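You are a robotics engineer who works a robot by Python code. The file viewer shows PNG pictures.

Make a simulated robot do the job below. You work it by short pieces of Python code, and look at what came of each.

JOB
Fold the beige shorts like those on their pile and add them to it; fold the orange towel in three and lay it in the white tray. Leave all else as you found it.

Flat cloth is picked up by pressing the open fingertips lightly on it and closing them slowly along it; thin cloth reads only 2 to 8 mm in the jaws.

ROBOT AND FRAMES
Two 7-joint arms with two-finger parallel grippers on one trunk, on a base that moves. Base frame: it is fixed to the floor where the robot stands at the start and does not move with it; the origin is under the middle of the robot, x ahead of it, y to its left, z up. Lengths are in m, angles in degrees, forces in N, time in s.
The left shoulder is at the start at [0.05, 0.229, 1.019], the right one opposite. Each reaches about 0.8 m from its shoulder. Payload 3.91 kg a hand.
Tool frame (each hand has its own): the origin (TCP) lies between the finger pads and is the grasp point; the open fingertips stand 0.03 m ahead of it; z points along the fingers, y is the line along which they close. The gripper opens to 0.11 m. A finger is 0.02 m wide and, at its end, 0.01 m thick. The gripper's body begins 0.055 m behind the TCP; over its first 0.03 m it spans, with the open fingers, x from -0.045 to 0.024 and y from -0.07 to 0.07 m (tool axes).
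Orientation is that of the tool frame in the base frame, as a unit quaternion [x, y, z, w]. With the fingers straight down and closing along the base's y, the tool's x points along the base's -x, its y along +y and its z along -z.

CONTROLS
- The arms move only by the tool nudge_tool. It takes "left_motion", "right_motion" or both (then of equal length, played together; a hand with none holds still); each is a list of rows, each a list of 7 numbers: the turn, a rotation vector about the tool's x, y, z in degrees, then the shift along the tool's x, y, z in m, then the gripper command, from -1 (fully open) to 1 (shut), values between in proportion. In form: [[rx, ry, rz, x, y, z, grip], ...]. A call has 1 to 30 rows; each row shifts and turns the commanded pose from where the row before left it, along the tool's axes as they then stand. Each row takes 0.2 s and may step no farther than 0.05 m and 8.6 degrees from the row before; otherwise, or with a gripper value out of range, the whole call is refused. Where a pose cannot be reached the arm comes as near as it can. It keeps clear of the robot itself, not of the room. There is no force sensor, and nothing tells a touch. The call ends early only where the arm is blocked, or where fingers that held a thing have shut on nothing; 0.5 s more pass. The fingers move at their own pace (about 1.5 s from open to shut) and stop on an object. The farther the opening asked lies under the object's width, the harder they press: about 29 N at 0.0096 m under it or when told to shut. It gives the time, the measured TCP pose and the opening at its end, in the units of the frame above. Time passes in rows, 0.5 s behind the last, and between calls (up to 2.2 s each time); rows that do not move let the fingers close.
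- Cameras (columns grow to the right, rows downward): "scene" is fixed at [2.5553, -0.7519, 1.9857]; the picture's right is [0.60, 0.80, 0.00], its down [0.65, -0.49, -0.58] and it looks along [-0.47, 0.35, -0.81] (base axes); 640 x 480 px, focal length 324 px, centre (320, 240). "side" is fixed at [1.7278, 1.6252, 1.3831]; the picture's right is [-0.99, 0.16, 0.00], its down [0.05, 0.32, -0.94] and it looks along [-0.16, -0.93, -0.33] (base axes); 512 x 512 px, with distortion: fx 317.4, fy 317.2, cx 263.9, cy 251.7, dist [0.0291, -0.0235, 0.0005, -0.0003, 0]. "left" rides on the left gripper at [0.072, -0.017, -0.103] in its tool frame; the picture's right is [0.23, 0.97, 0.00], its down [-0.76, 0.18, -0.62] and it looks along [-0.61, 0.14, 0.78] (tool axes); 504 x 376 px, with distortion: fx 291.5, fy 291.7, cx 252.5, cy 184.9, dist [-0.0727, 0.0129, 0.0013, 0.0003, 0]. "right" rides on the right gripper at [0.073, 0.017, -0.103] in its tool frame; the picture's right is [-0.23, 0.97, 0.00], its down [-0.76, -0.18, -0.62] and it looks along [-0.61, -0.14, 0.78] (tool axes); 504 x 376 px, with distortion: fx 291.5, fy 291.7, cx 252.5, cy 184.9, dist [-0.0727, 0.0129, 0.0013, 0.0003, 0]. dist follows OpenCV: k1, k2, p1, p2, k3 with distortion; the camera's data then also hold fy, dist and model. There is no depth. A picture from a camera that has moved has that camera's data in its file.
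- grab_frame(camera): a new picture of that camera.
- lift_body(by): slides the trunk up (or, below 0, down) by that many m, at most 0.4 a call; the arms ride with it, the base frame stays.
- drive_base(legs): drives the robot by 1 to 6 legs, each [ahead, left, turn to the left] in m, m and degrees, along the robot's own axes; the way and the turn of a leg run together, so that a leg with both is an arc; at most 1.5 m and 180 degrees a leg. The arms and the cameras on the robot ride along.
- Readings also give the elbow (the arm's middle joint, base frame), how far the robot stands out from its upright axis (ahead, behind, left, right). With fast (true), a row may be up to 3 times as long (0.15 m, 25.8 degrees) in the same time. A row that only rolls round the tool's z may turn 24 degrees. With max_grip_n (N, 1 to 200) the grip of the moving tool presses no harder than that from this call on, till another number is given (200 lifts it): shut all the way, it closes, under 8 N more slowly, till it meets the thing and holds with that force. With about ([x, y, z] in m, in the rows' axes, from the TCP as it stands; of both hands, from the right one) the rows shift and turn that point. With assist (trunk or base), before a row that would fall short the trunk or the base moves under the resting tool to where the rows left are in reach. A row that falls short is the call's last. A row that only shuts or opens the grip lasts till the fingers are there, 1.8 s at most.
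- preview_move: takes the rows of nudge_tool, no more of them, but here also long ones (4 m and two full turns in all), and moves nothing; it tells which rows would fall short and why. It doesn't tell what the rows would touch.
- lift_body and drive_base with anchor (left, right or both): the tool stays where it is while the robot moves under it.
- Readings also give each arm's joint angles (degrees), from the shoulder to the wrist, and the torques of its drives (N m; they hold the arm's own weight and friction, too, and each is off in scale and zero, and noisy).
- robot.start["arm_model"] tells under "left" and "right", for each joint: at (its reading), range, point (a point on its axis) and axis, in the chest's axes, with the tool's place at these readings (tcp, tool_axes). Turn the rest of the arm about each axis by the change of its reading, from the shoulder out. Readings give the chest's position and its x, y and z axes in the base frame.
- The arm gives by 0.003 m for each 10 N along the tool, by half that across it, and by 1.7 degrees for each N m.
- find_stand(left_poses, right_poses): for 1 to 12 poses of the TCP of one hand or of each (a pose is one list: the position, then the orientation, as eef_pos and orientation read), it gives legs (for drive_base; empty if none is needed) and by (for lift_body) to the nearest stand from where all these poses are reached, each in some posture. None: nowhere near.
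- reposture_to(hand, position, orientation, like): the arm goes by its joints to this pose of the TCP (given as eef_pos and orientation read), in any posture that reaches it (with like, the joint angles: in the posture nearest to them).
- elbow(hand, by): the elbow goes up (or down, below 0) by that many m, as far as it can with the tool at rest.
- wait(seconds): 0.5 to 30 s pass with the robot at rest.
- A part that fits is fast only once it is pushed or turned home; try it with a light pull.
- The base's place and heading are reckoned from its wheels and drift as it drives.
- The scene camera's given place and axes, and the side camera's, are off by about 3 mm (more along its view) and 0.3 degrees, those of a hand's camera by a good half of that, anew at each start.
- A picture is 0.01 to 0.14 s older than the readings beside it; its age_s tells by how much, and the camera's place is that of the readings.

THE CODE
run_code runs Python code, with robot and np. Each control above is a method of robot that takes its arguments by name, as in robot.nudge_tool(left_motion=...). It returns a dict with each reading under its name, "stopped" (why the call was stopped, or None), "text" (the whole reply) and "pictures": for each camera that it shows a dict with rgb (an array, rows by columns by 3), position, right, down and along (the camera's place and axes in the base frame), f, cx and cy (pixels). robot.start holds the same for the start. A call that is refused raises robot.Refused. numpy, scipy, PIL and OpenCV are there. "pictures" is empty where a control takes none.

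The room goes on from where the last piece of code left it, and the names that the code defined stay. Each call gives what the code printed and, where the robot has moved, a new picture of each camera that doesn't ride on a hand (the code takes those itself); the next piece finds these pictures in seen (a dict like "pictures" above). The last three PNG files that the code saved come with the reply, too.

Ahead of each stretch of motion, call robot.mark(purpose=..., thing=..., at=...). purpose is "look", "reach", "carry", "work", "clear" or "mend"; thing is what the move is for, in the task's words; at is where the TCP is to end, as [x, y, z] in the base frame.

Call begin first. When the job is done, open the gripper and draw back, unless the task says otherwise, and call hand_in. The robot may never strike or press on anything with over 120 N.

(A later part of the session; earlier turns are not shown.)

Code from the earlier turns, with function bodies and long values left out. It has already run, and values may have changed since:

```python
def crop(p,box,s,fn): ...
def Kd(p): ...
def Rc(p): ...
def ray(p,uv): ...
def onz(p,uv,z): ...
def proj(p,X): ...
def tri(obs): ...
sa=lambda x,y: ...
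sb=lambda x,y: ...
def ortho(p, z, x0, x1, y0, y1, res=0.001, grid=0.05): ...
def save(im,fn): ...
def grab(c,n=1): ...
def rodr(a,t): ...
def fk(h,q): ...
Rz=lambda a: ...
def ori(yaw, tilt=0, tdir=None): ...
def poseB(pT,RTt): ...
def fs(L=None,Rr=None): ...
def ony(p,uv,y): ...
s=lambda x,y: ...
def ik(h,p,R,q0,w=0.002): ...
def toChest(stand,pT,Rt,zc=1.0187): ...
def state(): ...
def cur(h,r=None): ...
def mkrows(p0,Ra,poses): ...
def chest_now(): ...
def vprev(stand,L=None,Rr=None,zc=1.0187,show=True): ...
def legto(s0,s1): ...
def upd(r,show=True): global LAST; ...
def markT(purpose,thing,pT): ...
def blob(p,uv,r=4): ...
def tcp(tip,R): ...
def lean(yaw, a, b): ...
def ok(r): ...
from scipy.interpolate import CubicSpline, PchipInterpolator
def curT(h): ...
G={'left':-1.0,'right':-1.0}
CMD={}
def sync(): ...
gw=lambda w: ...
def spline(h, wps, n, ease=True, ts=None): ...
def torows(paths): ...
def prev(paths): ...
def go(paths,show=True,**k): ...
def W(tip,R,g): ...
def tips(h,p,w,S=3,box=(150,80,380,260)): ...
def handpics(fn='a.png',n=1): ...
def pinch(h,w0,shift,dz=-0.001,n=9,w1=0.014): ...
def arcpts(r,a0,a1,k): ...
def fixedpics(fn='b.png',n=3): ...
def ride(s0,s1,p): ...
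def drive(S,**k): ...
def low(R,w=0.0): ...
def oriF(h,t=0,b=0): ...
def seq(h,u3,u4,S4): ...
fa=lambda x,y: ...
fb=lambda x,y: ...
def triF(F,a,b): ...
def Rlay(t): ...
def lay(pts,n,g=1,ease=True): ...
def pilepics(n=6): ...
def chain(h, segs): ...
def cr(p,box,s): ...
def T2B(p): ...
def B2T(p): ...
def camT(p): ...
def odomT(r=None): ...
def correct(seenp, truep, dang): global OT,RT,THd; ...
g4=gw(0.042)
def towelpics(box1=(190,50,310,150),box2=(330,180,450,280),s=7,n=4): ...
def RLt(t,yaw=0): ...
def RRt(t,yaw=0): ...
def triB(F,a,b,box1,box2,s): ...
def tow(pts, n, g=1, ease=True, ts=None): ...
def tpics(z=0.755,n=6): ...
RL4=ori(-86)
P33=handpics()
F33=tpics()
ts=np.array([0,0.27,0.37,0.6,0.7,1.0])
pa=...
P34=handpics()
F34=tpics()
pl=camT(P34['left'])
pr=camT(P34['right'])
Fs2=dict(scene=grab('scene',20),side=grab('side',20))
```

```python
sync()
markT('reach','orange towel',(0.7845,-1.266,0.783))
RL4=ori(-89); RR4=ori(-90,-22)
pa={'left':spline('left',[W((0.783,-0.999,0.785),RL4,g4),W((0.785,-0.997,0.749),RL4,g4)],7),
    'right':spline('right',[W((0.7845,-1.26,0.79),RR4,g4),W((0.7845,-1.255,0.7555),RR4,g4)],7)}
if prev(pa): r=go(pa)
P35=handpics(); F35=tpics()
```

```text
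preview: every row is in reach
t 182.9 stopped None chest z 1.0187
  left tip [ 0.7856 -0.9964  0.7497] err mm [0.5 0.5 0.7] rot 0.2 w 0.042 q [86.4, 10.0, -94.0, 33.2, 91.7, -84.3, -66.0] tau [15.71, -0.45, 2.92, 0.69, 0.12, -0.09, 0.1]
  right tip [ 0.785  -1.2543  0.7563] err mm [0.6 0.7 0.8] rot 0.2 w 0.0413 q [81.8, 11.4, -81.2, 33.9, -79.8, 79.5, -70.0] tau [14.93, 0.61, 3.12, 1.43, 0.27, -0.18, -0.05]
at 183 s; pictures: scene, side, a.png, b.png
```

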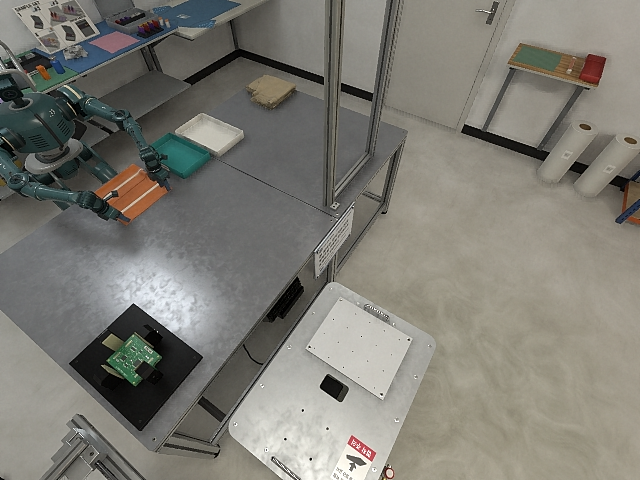

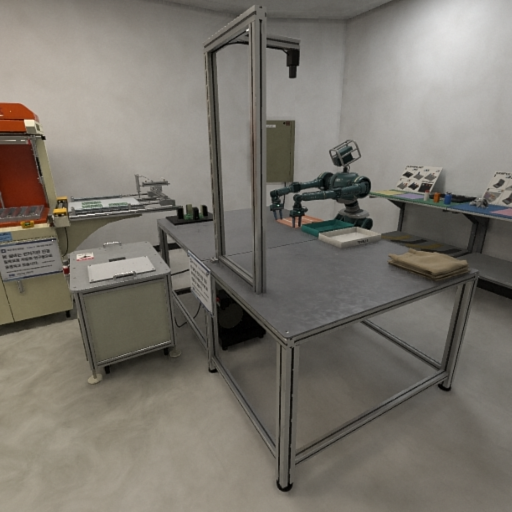

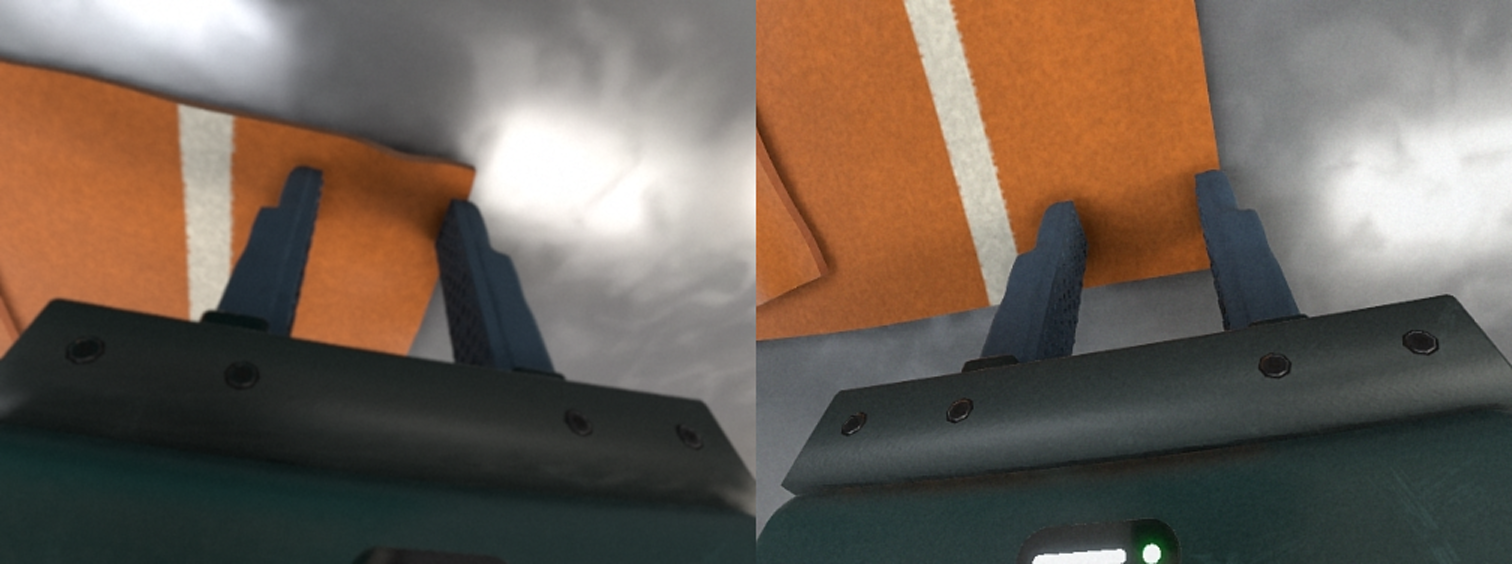

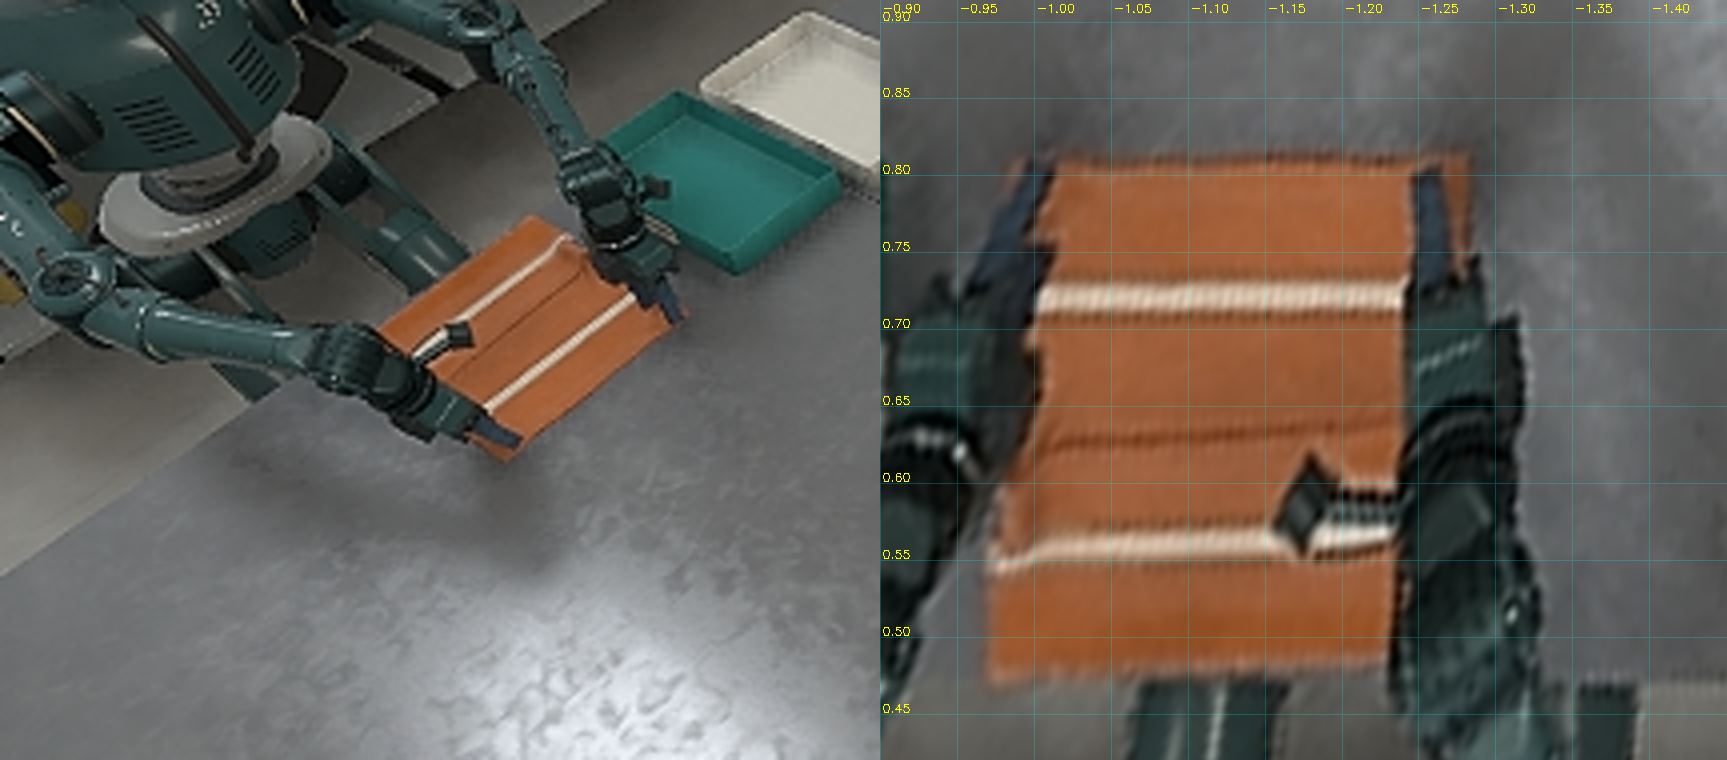

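```python
markT('work','orange towel',(0.767,-1.266,0.783))
r=go({'left':pinch('left',0.042,(-0.019,0,0),dz=-0.0012,n=7),'right':pinch('right',0.042,(-0.019,0,0),dz=-0.0012,n=7)})
if min(r['left_gripper_width'],r['right_gripper_width'])>0.003:
    markT('work','orange towel',(0.555,-1.268,0.795))
    def rl(b): return lean(-88,0,b)
    def rr(a,b): return lean(-89,a,b)
    YL,YR=0.654,0.661; ts=np.array([0,0.17,0.34,0.5,0.68,0.85,1])
    pa={'left':spline('left',[W((YL+du,v,0.751+h),rl(b),1) for du,v,h,b in [(0.088,-0.998,0.04,-4),(0.047,-1.0,0.078,0),(0,-1.001,0.10,8),(-0.045,-1.002,0.076,17),(-0.08,-1.003,0.043,25),(-0.098,-1.003,0.022,30)]],18,ts=ts),
        'right':spline('right',[W((YR+du,v,0.756+h),rr(-22,b),1) for du,v,h,b in [(0.082,-1.255,0.038,-2),(0.044,-1.255,0.073,2),(0,-1.256,0.094,9),(-0.042,-1.257,0.071,17),(-0.075,-1.258,0.041,25),(-0.092,-1.258,0.022,30)]],18,ts=ts)}
    if prev(pa): r=go(pa)
P36=handpics(); F36=tpics()
```

```text
t 185.2 stopped None chest z 1.0179
  left tip [ 0.7686 -0.9972  0.7496] err mm [ 0.8 -0.2  1.2] rot 0.6 w 0.0061 q [88.1, 15.6, -97.8, 45.3, 94.4, -82.4, -60.0] tau [14.97, -0.28, 4.1, 0.11, 0.14, -0.36, 0.1]
  right tip [ 0.7677 -1.2541  0.7568] err mm [0.6 1.  1.9] rot 0.2 w 0.0058 q [81.1, 17.1, -81.7, 46.0, -80.5, 77.7, -63.5] tau [14.77, 0.87, 3.51, 1.43, 0.27, 0.06, 0.05]
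preview: every row is in reach
t 189.3 stopped None chest z 1.019
  left tip [ 0.5562 -1.0026  0.7721] err mm [ 0.2  0.5 -0.9] rot 0.3 w 0.0056 q [92.7, 48.6, -106.1, 135.5, 50.7, -79.9, 4.7] tau [10.47, -1.33, 5.32, 0.94, -0.26, -0.16, 0.08]
  right tip [ 0.569  -1.2571  0.778 ] err mm [-0.   0.9  0. ] rot 0.1 w 0.0054 q [75.4, 54.1, -88.6, 132.1, -128.7, 60.3, -11.4] tau [10.16, 1.19, 5.23, 1.48, -0.2, -0.63, -0.07]
at 189 s; pictures: scene, side, a.png, b.png
```

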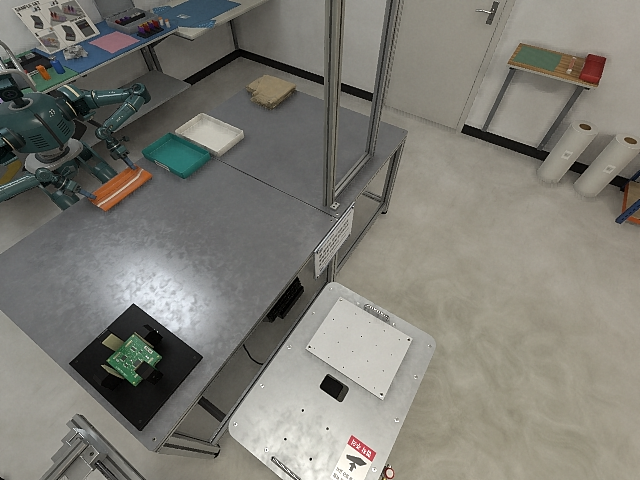

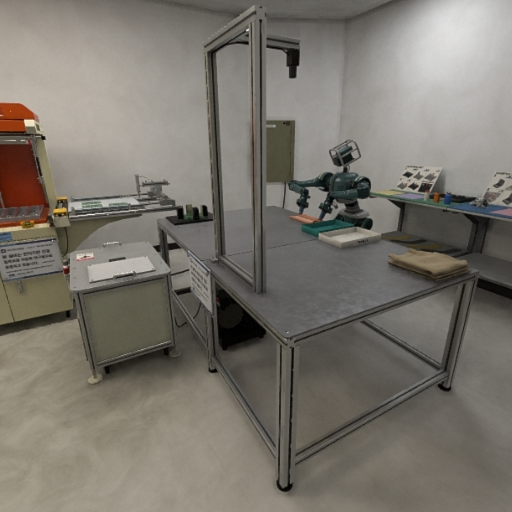

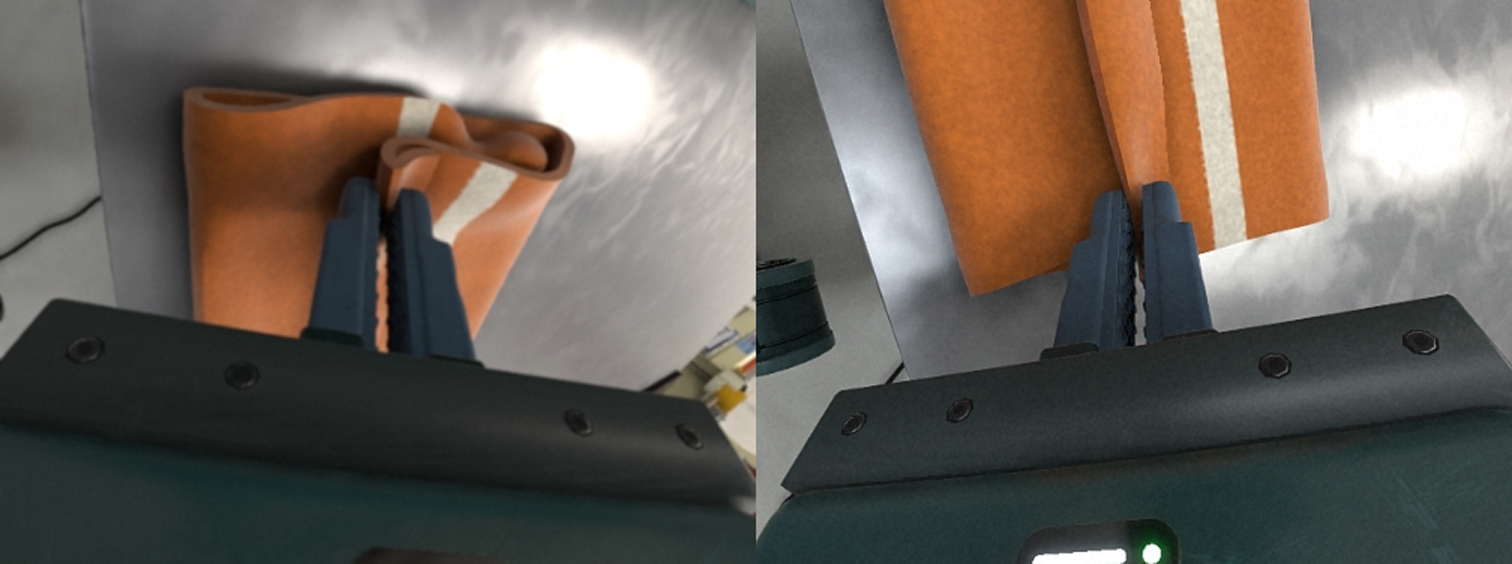

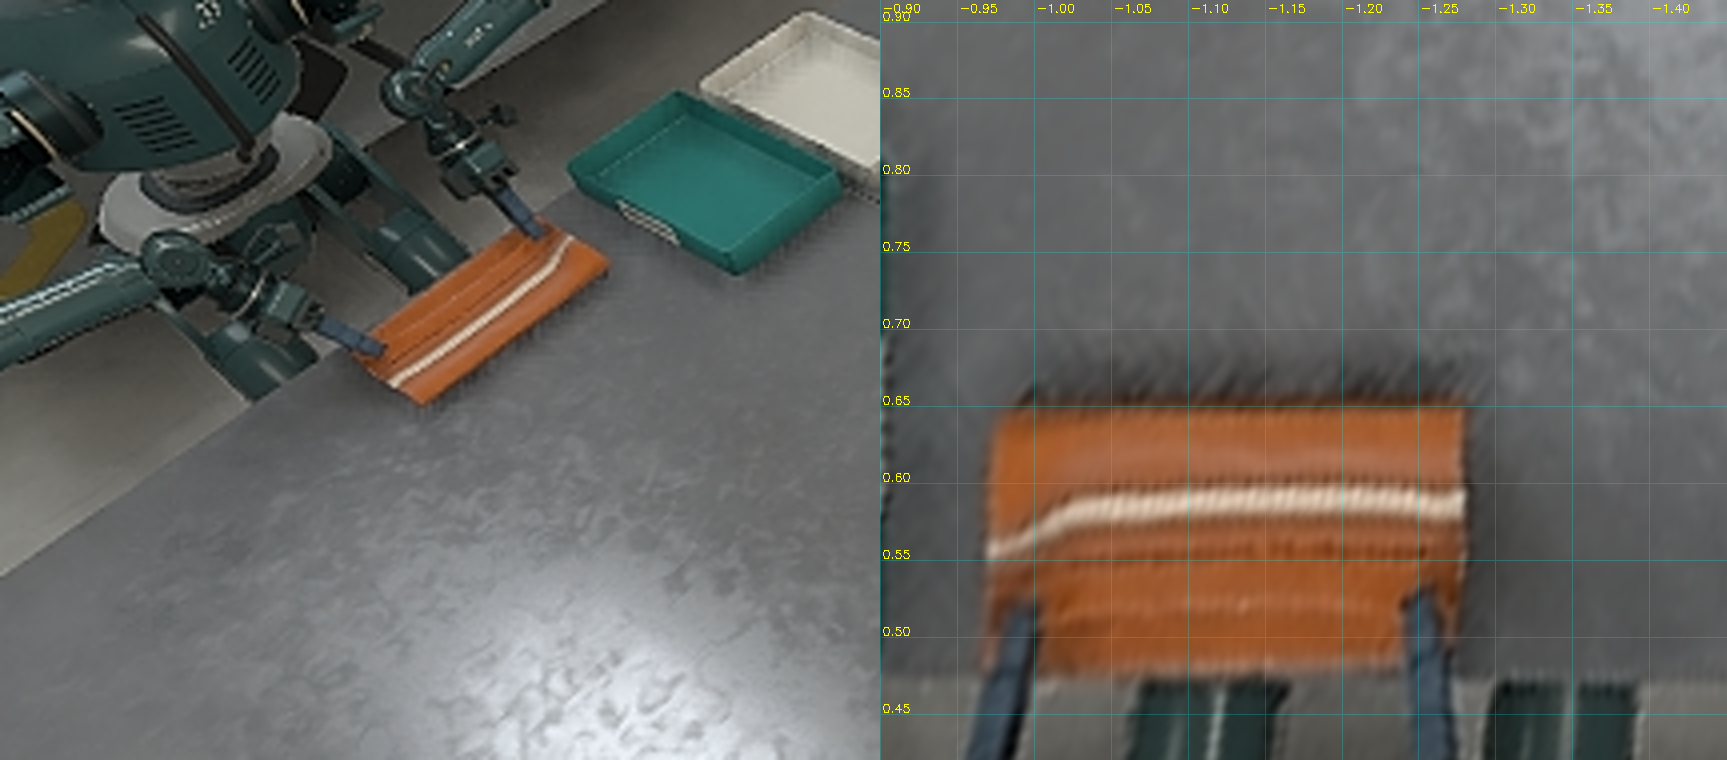

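```python
markT('clear','orange towel',(0.525,-1.25,0.86))
g6=gw(0.06)
pl=[W((0.55,-1.003,0.776),rl(29),g6),W((0.542,-1.003,0.78),rl(27),g6),W((0.534,-1.003,0.782),rl(24),g6),W((0.527,-1.003,0.784),rl(20),g6)]
pr=[W((0.563,-1.258,0.782),rr(-22,29),g6),W((0.555,-1.258,0.786),rr(-22,27),g6),W((0.547,-1.258,0.788),rr(-21,24),g6),W((0.54,-1.258,0.79),rr(-20,20),g6)]
sv=dict(CMD);gs=dict(G)
CMD['left']=pl[-1][:2];CMD['right']=pr[-1][:2];G['left']=G['right']=g6
pl+=spline('left',[W((0.517,-1.003,0.80),rl(12),g6),W((0.52,-1.003,0.83),rl(3),g6)],6)
pr+=spline('right',[W((0.53,-1.254,0.805),rr(-13,12),g6),W((0.533,-1.248,0.83),rr(-4,3),g6)],6)
CMD.update(sv);G.update(gs)
pa={'left':pl,'right':pr}
if prev(pa): r=go(pa)
P37=handpics(); F37=tpics()
save(np.hstack([ortho(camT(P37[c]),0.76,0.44,0.72,y0,y0+0.3,0.0005,0.025) for c,y0 in (('left',-1.22),('right',-1.42))]),'c.png')
```

```text
preview: every row is in reach
t 191.9 stopped None chest z 1.02
  left tip [ 0.5201 -1.0025  0.8295] err mm [ 0.   0.6 -0.5] rot 0.5 w 0.0598 q [100.9, 47.8, -96.3, 123.9, 94.1, -86.6, -12.9] tau [10.48, -1.32, 5.99, 0.06, -0.04, -0.12, 0.06]
  right tip [ 0.5329 -1.2468  0.8306] err mm [0.  1.2 0.6] rot 0.2 w 0.0597 q [90.1, 35.6, -84.4, 117.2, -89.5, 90.7, -9.3] tau [11.67, 0.13, 5.41, 0.25, -0.03, -0.22, -0.01]
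at 192 s; pictures: scene, side, a.png, b.png, c.png
```

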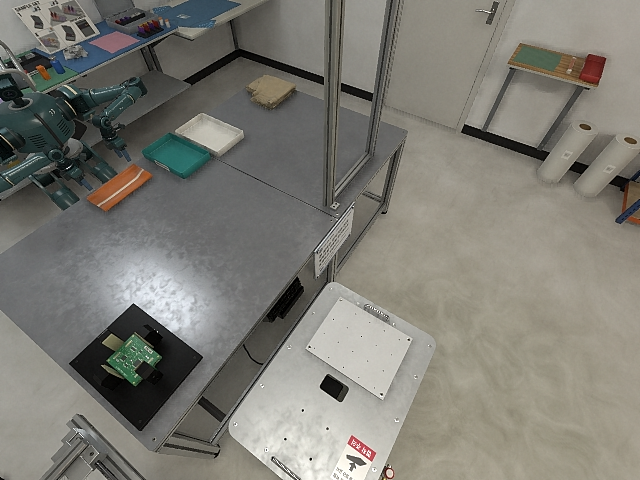

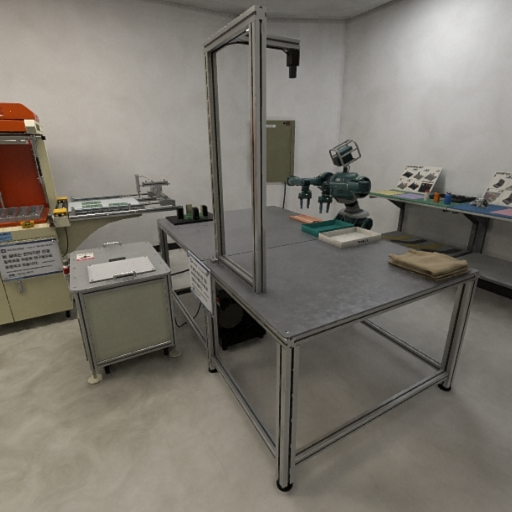

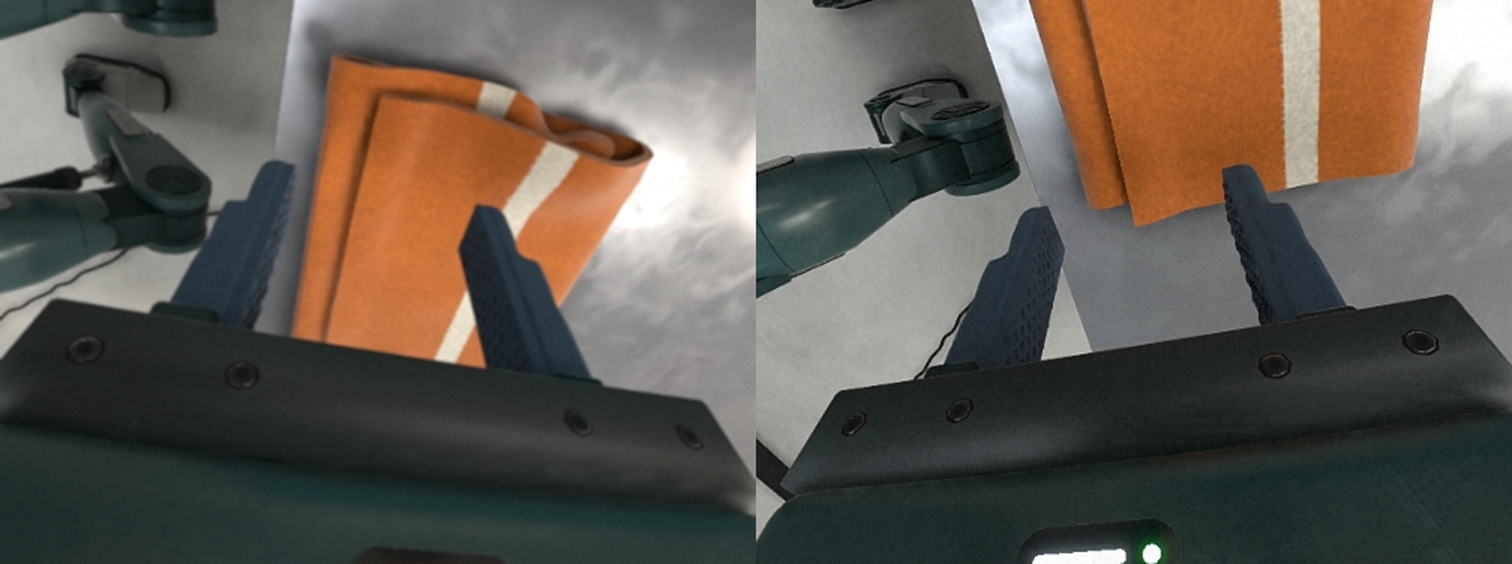

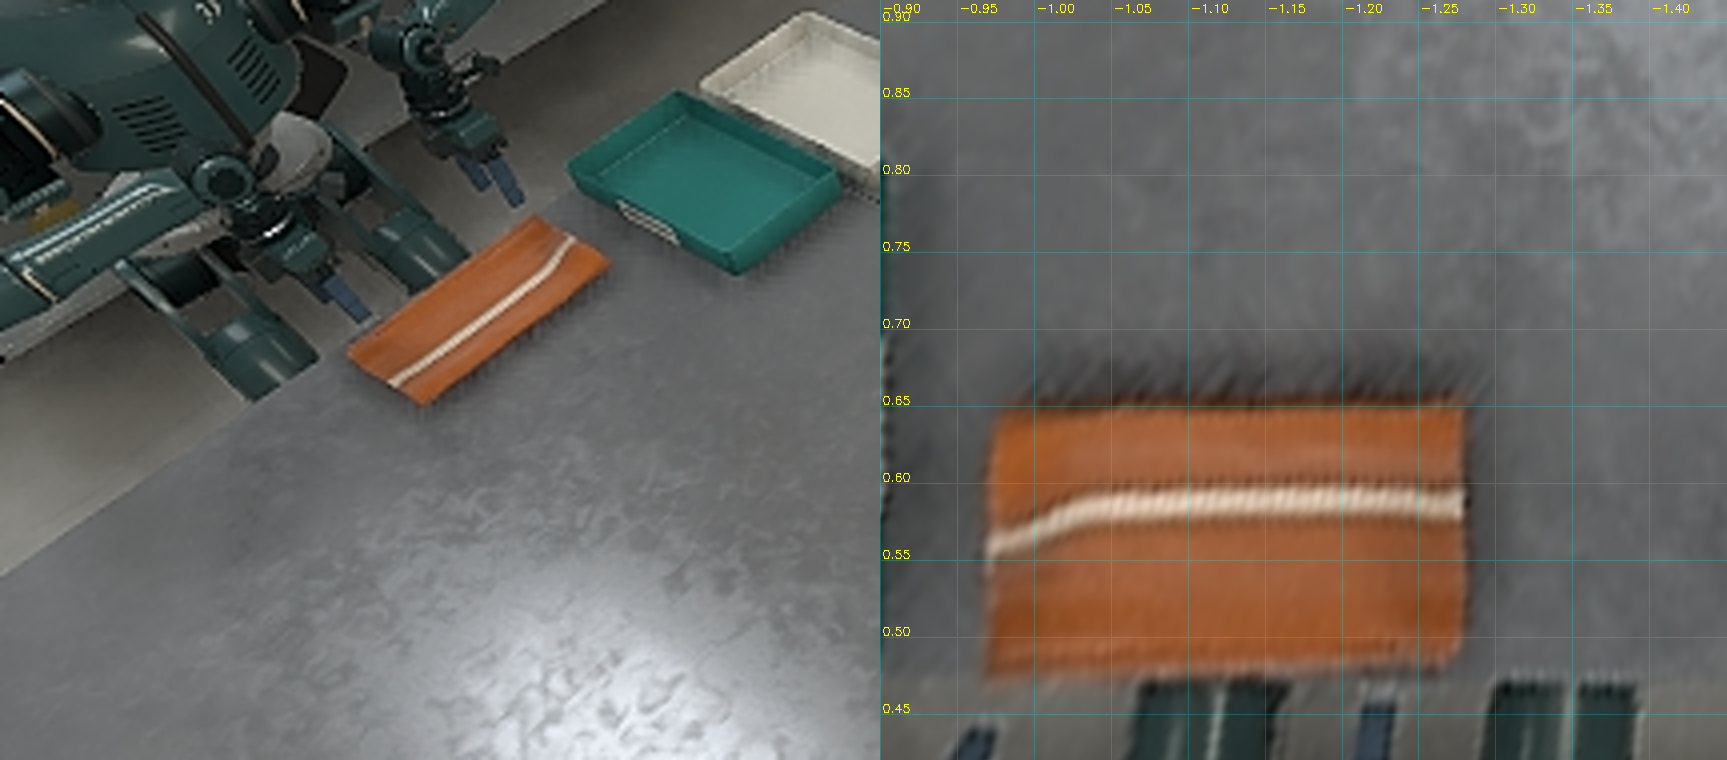

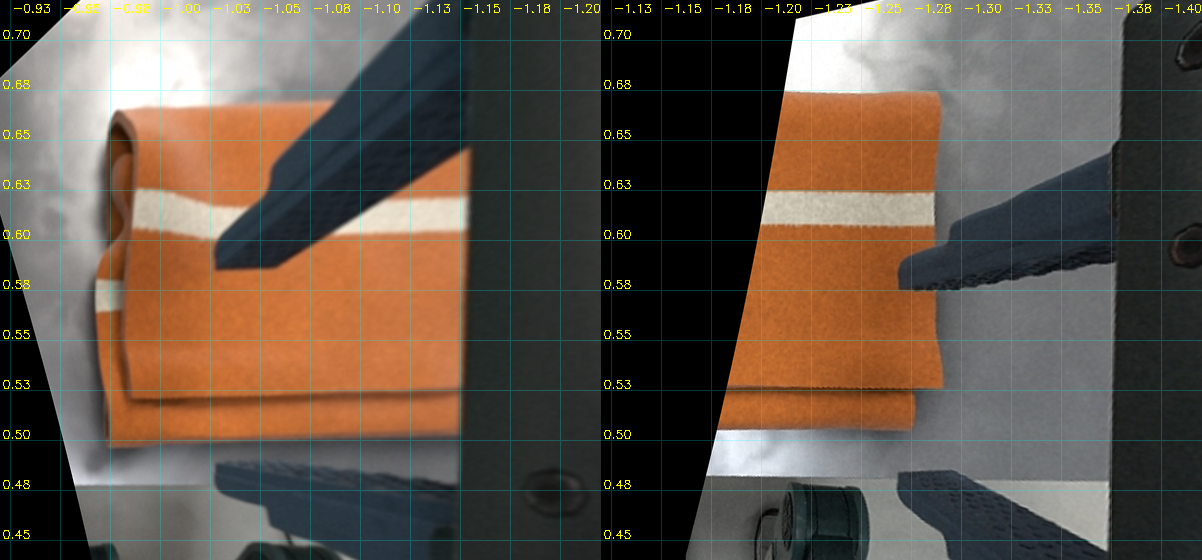

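```python
markT('reach','orange towel',(0.543,-1.248,0.786))
RL5=lean(-88,0,3); RR5=lean(-89,0,3)
pa={'left':spline('left',[W((0.535,-1.003,0.785),RL5,g6),W((0.537,-1.003,0.753),RL5,g6)],6),
    'right':spline('right',[W((0.542,-1.247,0.787),RR5,g6),W((0.544,-1.247,0.7555),RR5,g6)],6)}
if prev(pa): r=go(pa)
P38=handpics()
```

```text
preview: every row is in reach
t 193.6 stopped None chest z 1.0187
  left tip [ 0.5375 -1.0031  0.7556] err mm [0.4 0.1 2.6] rot 0.5 w 0.0595 q [92.0, 45.9, -101.0, 119.5, 83.5, -80.0, -14.3] tau [9.13, -0.47, 3.94, 0.52, -0.06, -0.28, 0.05]
  right tip [ 0.5443 -1.2455  0.76  ] err mm [0.2 1.5 4.5] rot 0.4 w 0.0595 q [85.2, 32.2, -92.1, 113.3, -98.6, 86.7, -9.2] tau [9.46, 0.62, 3.5, 0.61, 0.09, -0.43, -0.02]
at 194 s; pictures: scene, side, a.png
```

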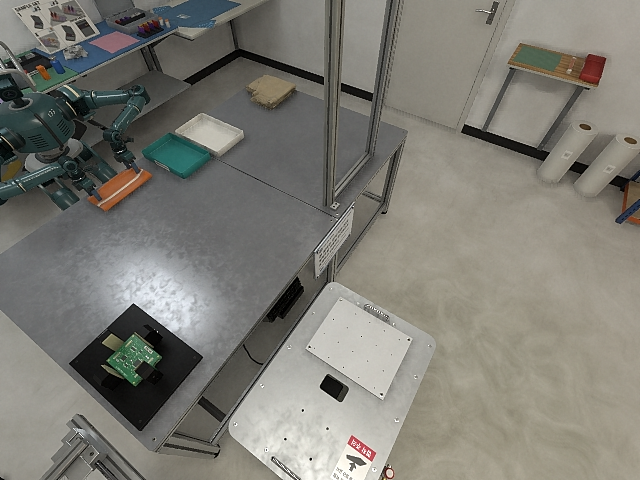

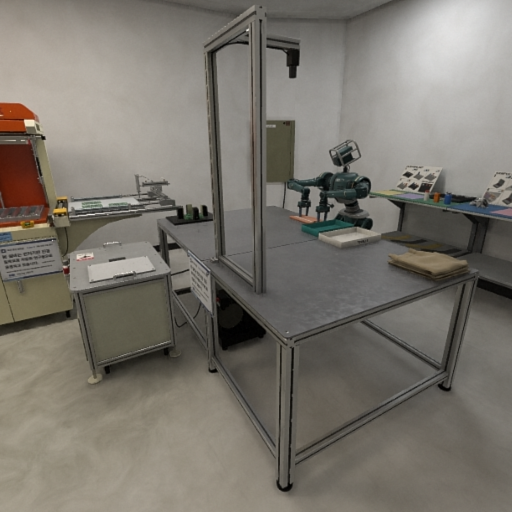

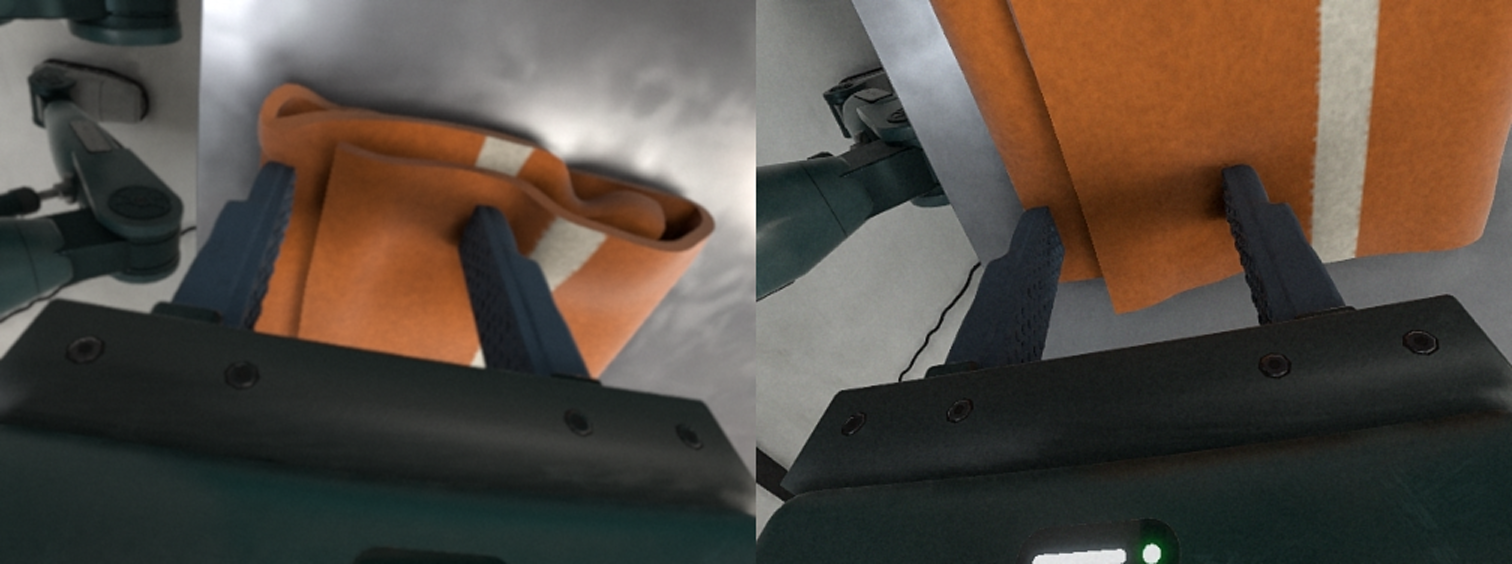

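```python
markT('work','orange towel',(0.564,-1.247,0.788))
r=go({'left':pinch('left',0.06,(0.024,0,0),dz=0.0003,n=10,w1=0.022),'right':pinch('right',0.06,(0.024,0,0),dz=0.002,n=10,w1=0.022)})
P39=handpics(); F39=tpics()
```

```text
t 196.5 stopped None chest z 1.0182
  left tip [ 0.5594 -1.0033  0.7561] err mm [ 0.3 -0.3  3. ] rot 0.2 w 0.0132 q [92.9, 44.1, -101.6, 114.6, 85.0, -79.3, -17.4] tau [8.34, -0.09, 3.83, -0.21, -0.22, -0.09, 0.02]
  right tip [ 0.5655 -1.2447  0.761 ] err mm [-0.7  2.2  4.5] rot 0.3 w 0.0102 q [85.3, 31.1, -91.6, 108.5, -98.1, 86.5, -13.3] tau [9.51, 1.04, 2.92, 0.28, -0.27, -0.16, -0.01]
at 197 s; pictures: scene, side, a.png, b.png
```

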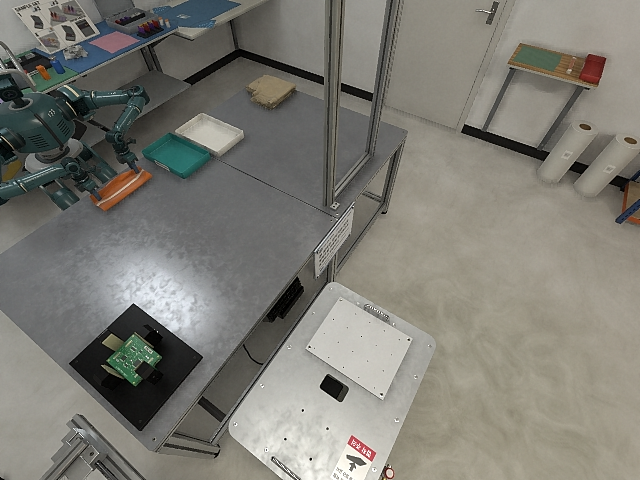

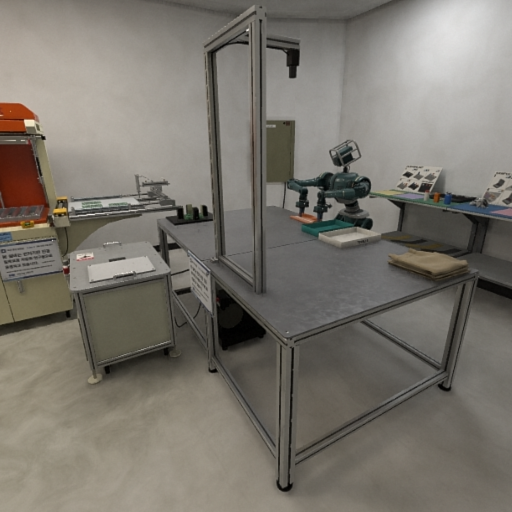

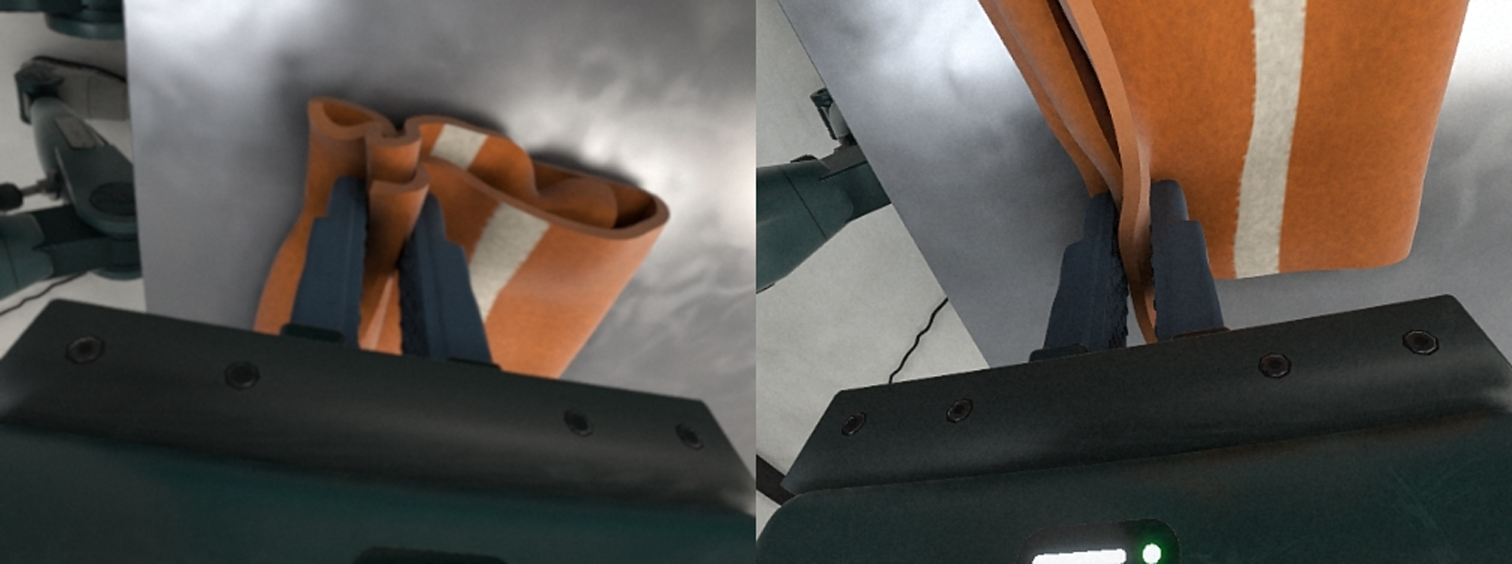

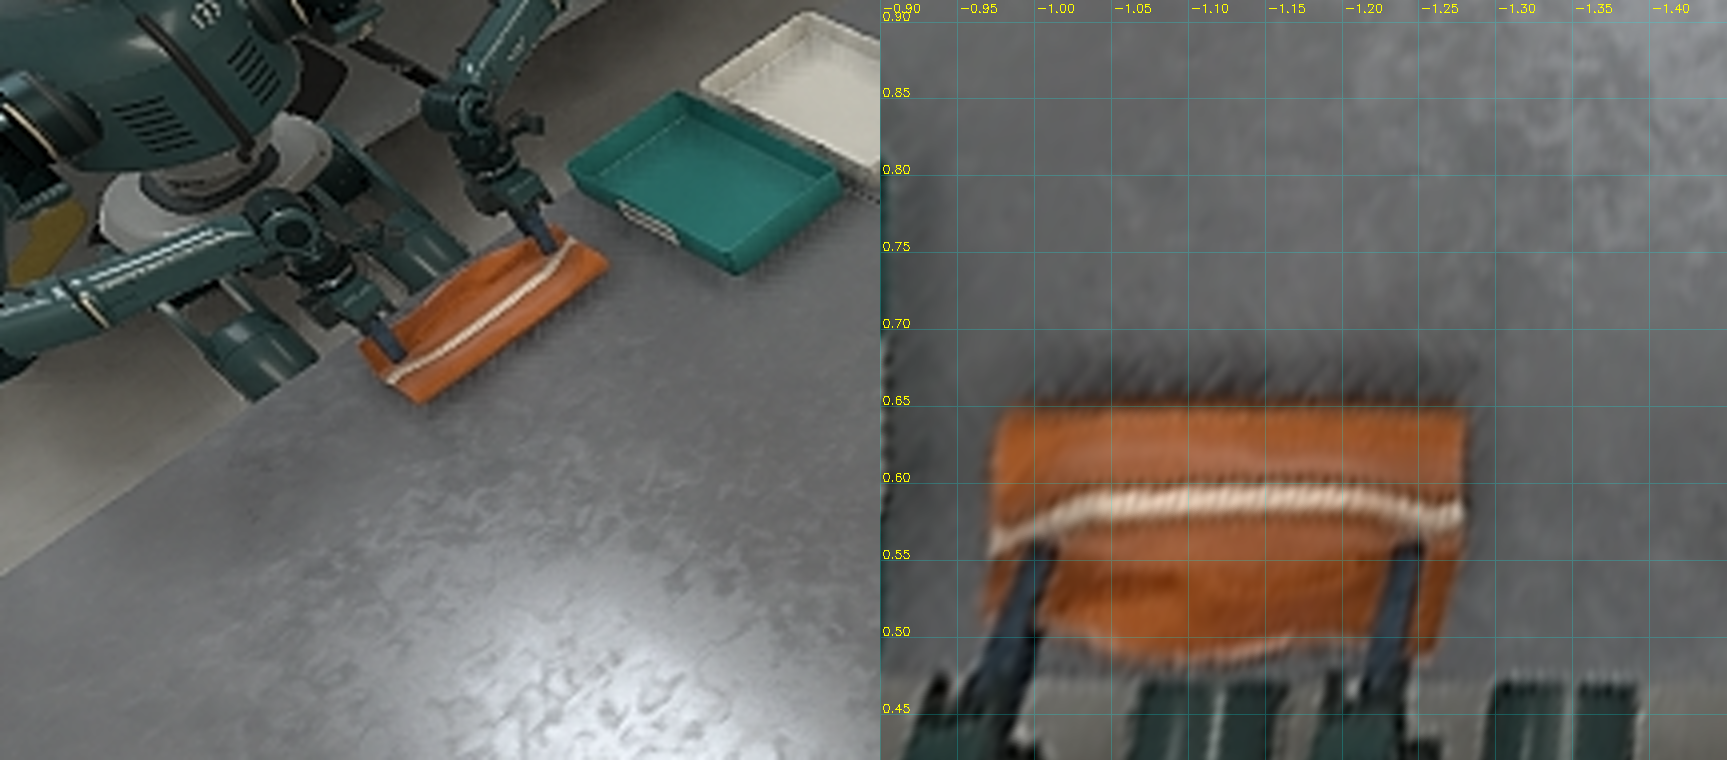

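```python
S5=(0.147,-0.72,35); SEP=0.243
def pairpose(c,th,b,dzr=0.004):
    # th: heading of the packet's far side; the right hand is on its right
    rt=Rz(th)@np.array([0,-1.,0]); R=lean(th-90,0,b)
    return W(np.array(c)-rt*SEP/2,R,1),W(np.array(c)+rt*SEP/2+[0,0,dzr],R,1)
sq=[pairpose((0.682,-0.49,0.93),90,20),pairpose((0.682,-0.48,0.865),90,18),pairpose((0.682,-0.53,0.81),90,10),pairpose((0.682,-0.577,0.765),90,3),pairpose((0.682,-0.6,0.765),90,3),pairpose((0.682,-0.6,0.9),90,3)]
vprev(S5,L=[a[0][:2] for a in sq],Rr=[a[1][:2] for a in sq])
s0=odomT(); cT=ride(S5,s0,(0.682,-0.49,0.93)); thT=90+s0[2]-S5[2]; print(cT,thT)
def pairpath(keys,n,ts=None):
    K=np.array(keys,float); ts=np.linspace(0,1,len(K)) if ts is None else ts; f=PchipInterpolator(ts,K); L=[];Rr=[]
    for i in range(1,n+1):
        s=i/n; s=min(1,0.35*s+0.65*(0.5-0.5*np.cos(np.pi*s))); k=f(s); a,b=pairpose(k[:3],k[3],k[4]); L.append(a);Rr.append(b)
    return {'left':L,'right':Rr}
c0=(0.562,-1.1245,0.754)
pa=pairpath([(*c0,1.5,3),(0.585,-1.13,0.83,3,10),(0.64,-1.19,0.905,22,17),(*cT,thT,20)],18,np.array([0,0.28,0.6,1]))
markT('carry','orange towel',pa['right'][-1][0])
if prev(pa): r=go(pa)
P40=handpics(); F40=tpics()
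```

```text
(0.147, -0.72, 35) every row is in reach
[ 0.72125598 -1.28002858  0.93      ] 55.30000000000001
preview: every row is in reach
t 200.6 stopped None chest z 1.0192
  left tip [ 0.6205 -1.2115  0.9289] err mm [-0.9 -0.6 -1.1] rot 0.4 w 0.0103 q [110.4, -6.6, -94.7, 69.3, 95.7, -103.4, 37.9] tau [12.98, 2.65, 5.5, -1.14, 0.01, -0.53, 0.09]
  right tip [ 0.8208 -1.3478  0.9329] err mm [-0.2  1.4 -1.1] rot 0.2 w 0.0095 q [98.0, 18.0, -76.9, 33.5, -86.1, 89.6, -128.3] tau [18.05, 1.11, 3.02, 1.02, -0.2, -0.79, -0.16]
at 203 s; pictures: scene, side, a.png, b.png
```

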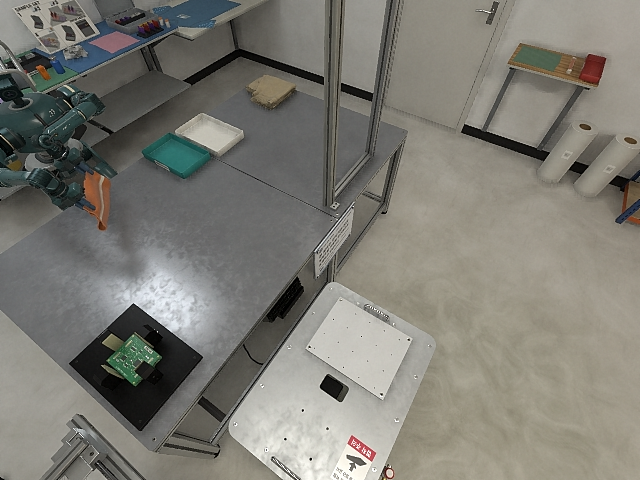

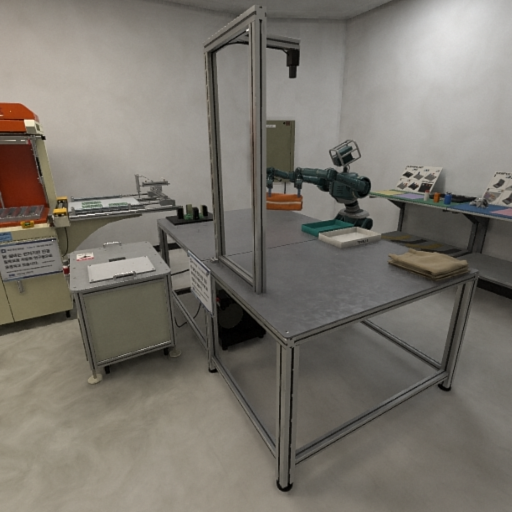

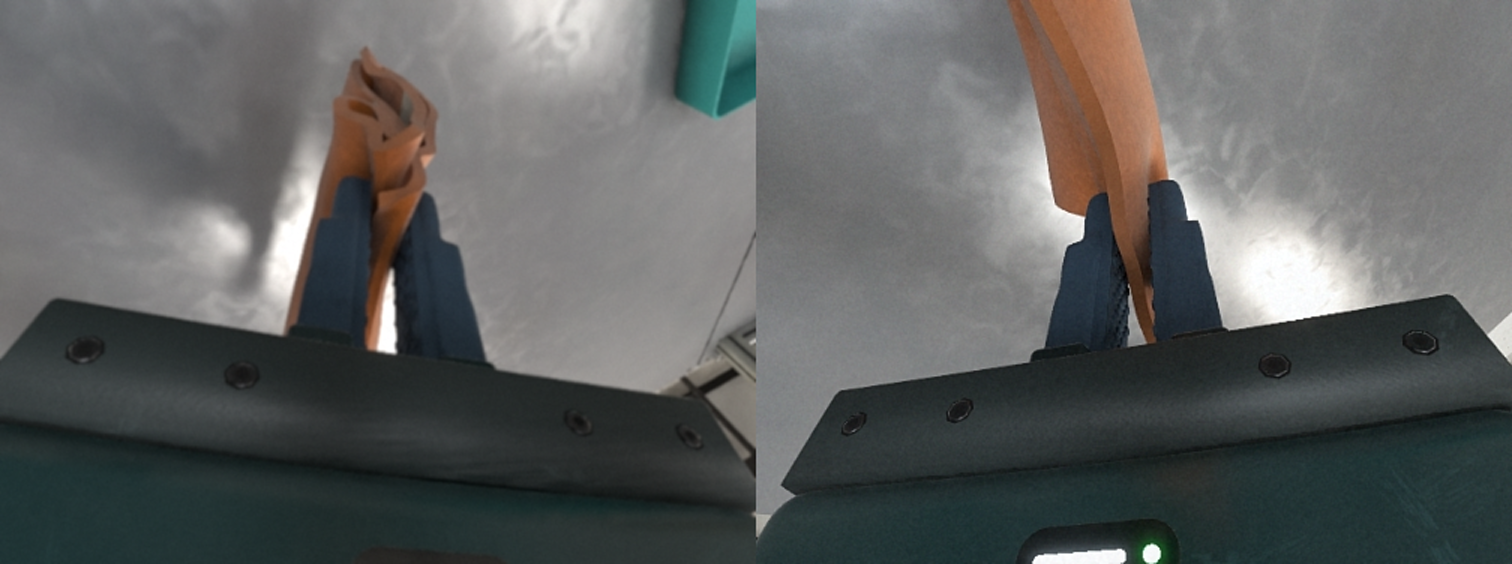

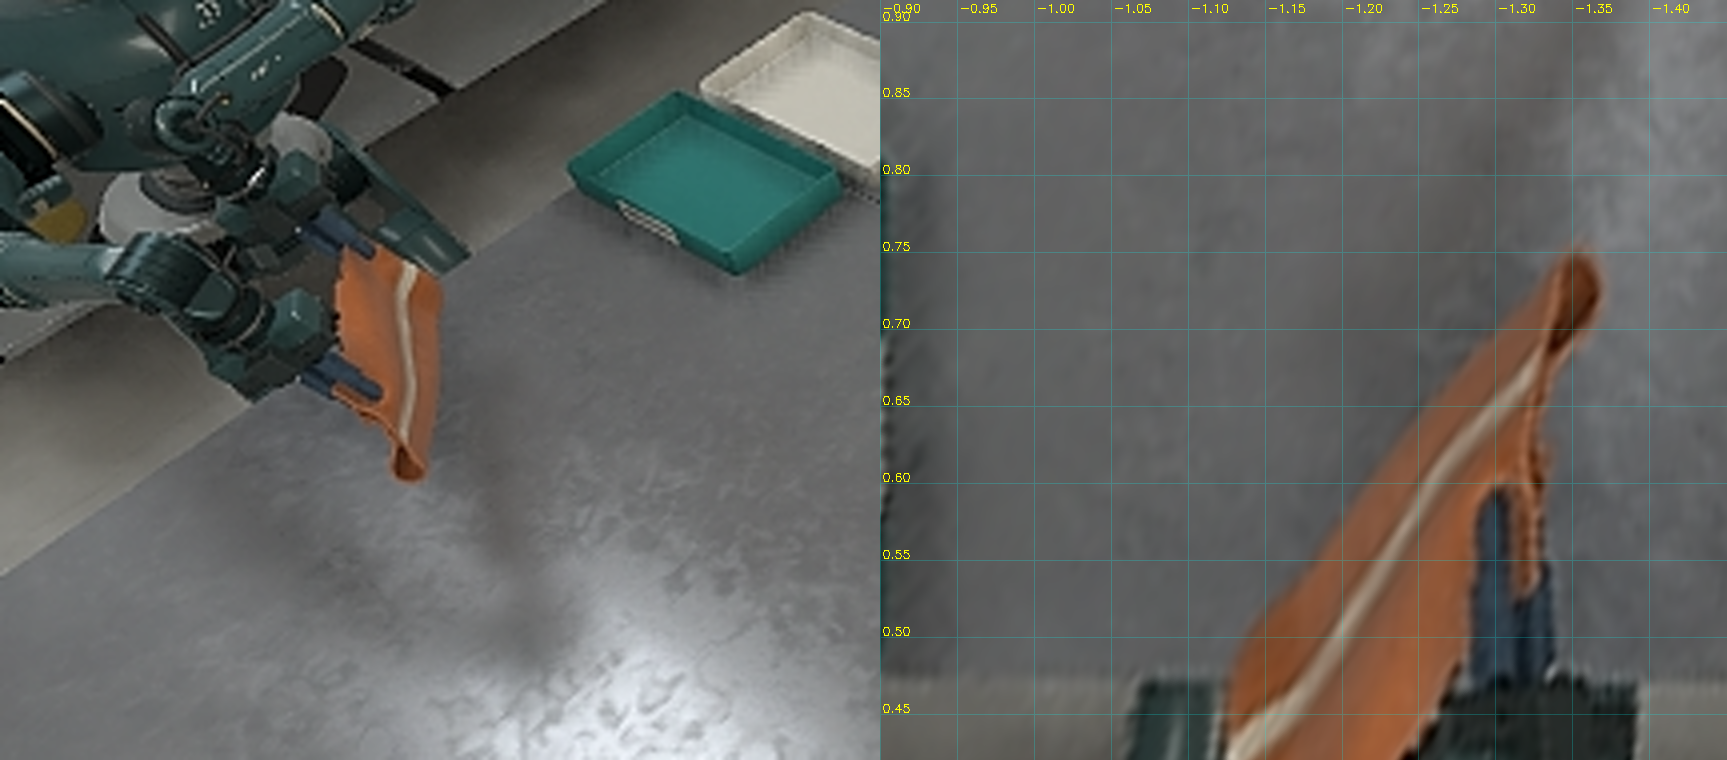

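```python
Fq=dict(scene=grab('scene',4),side=grab('side',8))
rgb=Fq['side']['rgb'].astype(int); m=(rgb[...,0]>rgb[...,2]+45)&(rgb[...,0]>rgb[...,1]+25); m[:180]=0;m[225:]=0;m[:,:255]=0;m[:,315:]=0
ys,xs=np.nonzero(m); print(xs.min(),xs.max(),ys.min(),ys.max(),[ (x,ys[xs==x].max()) for x in range(xs.min()+1,xs.max(),6)])
b1=tri([(camT(Fq['scene']),(412/4-.5,110+481/4-.5)),(camT(Fq['side']),(xs.min()+0.5,ys[xs==xs.min()+2].max()+.5))]); b2=tri([(camT(Fq['scene']),(441/4-.5,110+295/4-.5)),(camT(Fq['side']),(xs.max()-1,ys[xs==xs.max()-3].max()+.5))]); print(b1,b2)
if min(b1[0][2],b2[0][2])>0.818:
    markT('carry','orange towel',(0.803,-0.5,0.96))
    r=drive([(0.138,-0.85,0.3),(0.143,-0.72,35)])
    P41=handpics(n=2)
    def traypics(n=6):
        F=dict(scene=grab('scene',n),side=grab('side',n))
        save(np.hstack([cr(F['scene'],(160,80,260,170),8),cr(F['side'],(300,185,400,275),8)]),'b.png'); return F
    F41=traypics()
    save(np.hstack([ortho(camT(P41[c]),0.80,0.45,0.95,-0.8,-0.3,0.0007,0.05) for c in ('left','right')]),'c.png')
```

```text
266 301 193 209 [(267, np.int64(208)), (273, np.int64(208)), (279, np.int64(209)), (285, np.int64(209)), (291, np.int64(209)), (297, np.int64(209))]
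(array([ 0.84048309, -1.37762175,  0.84212999]), [0.0005, 0.0005]) (array([ 0.6334797 , -1.17881589,  0.85075287]), [0.0032, 0.0032])
legs [[-0.011, 0.315, -0.0], [0.045, 0.124, 34.7]]
t 207.9 stopped None base [ 0.137 -0.723 35.5  ]
  left tip [ 0.5531 -0.4862  0.9285] w 0.0102
  right tip [ 0.7958 -0.4823  0.9332] w 0.0095
at 210 s; pictures: scene, side, a.png, b.png, c.png
```

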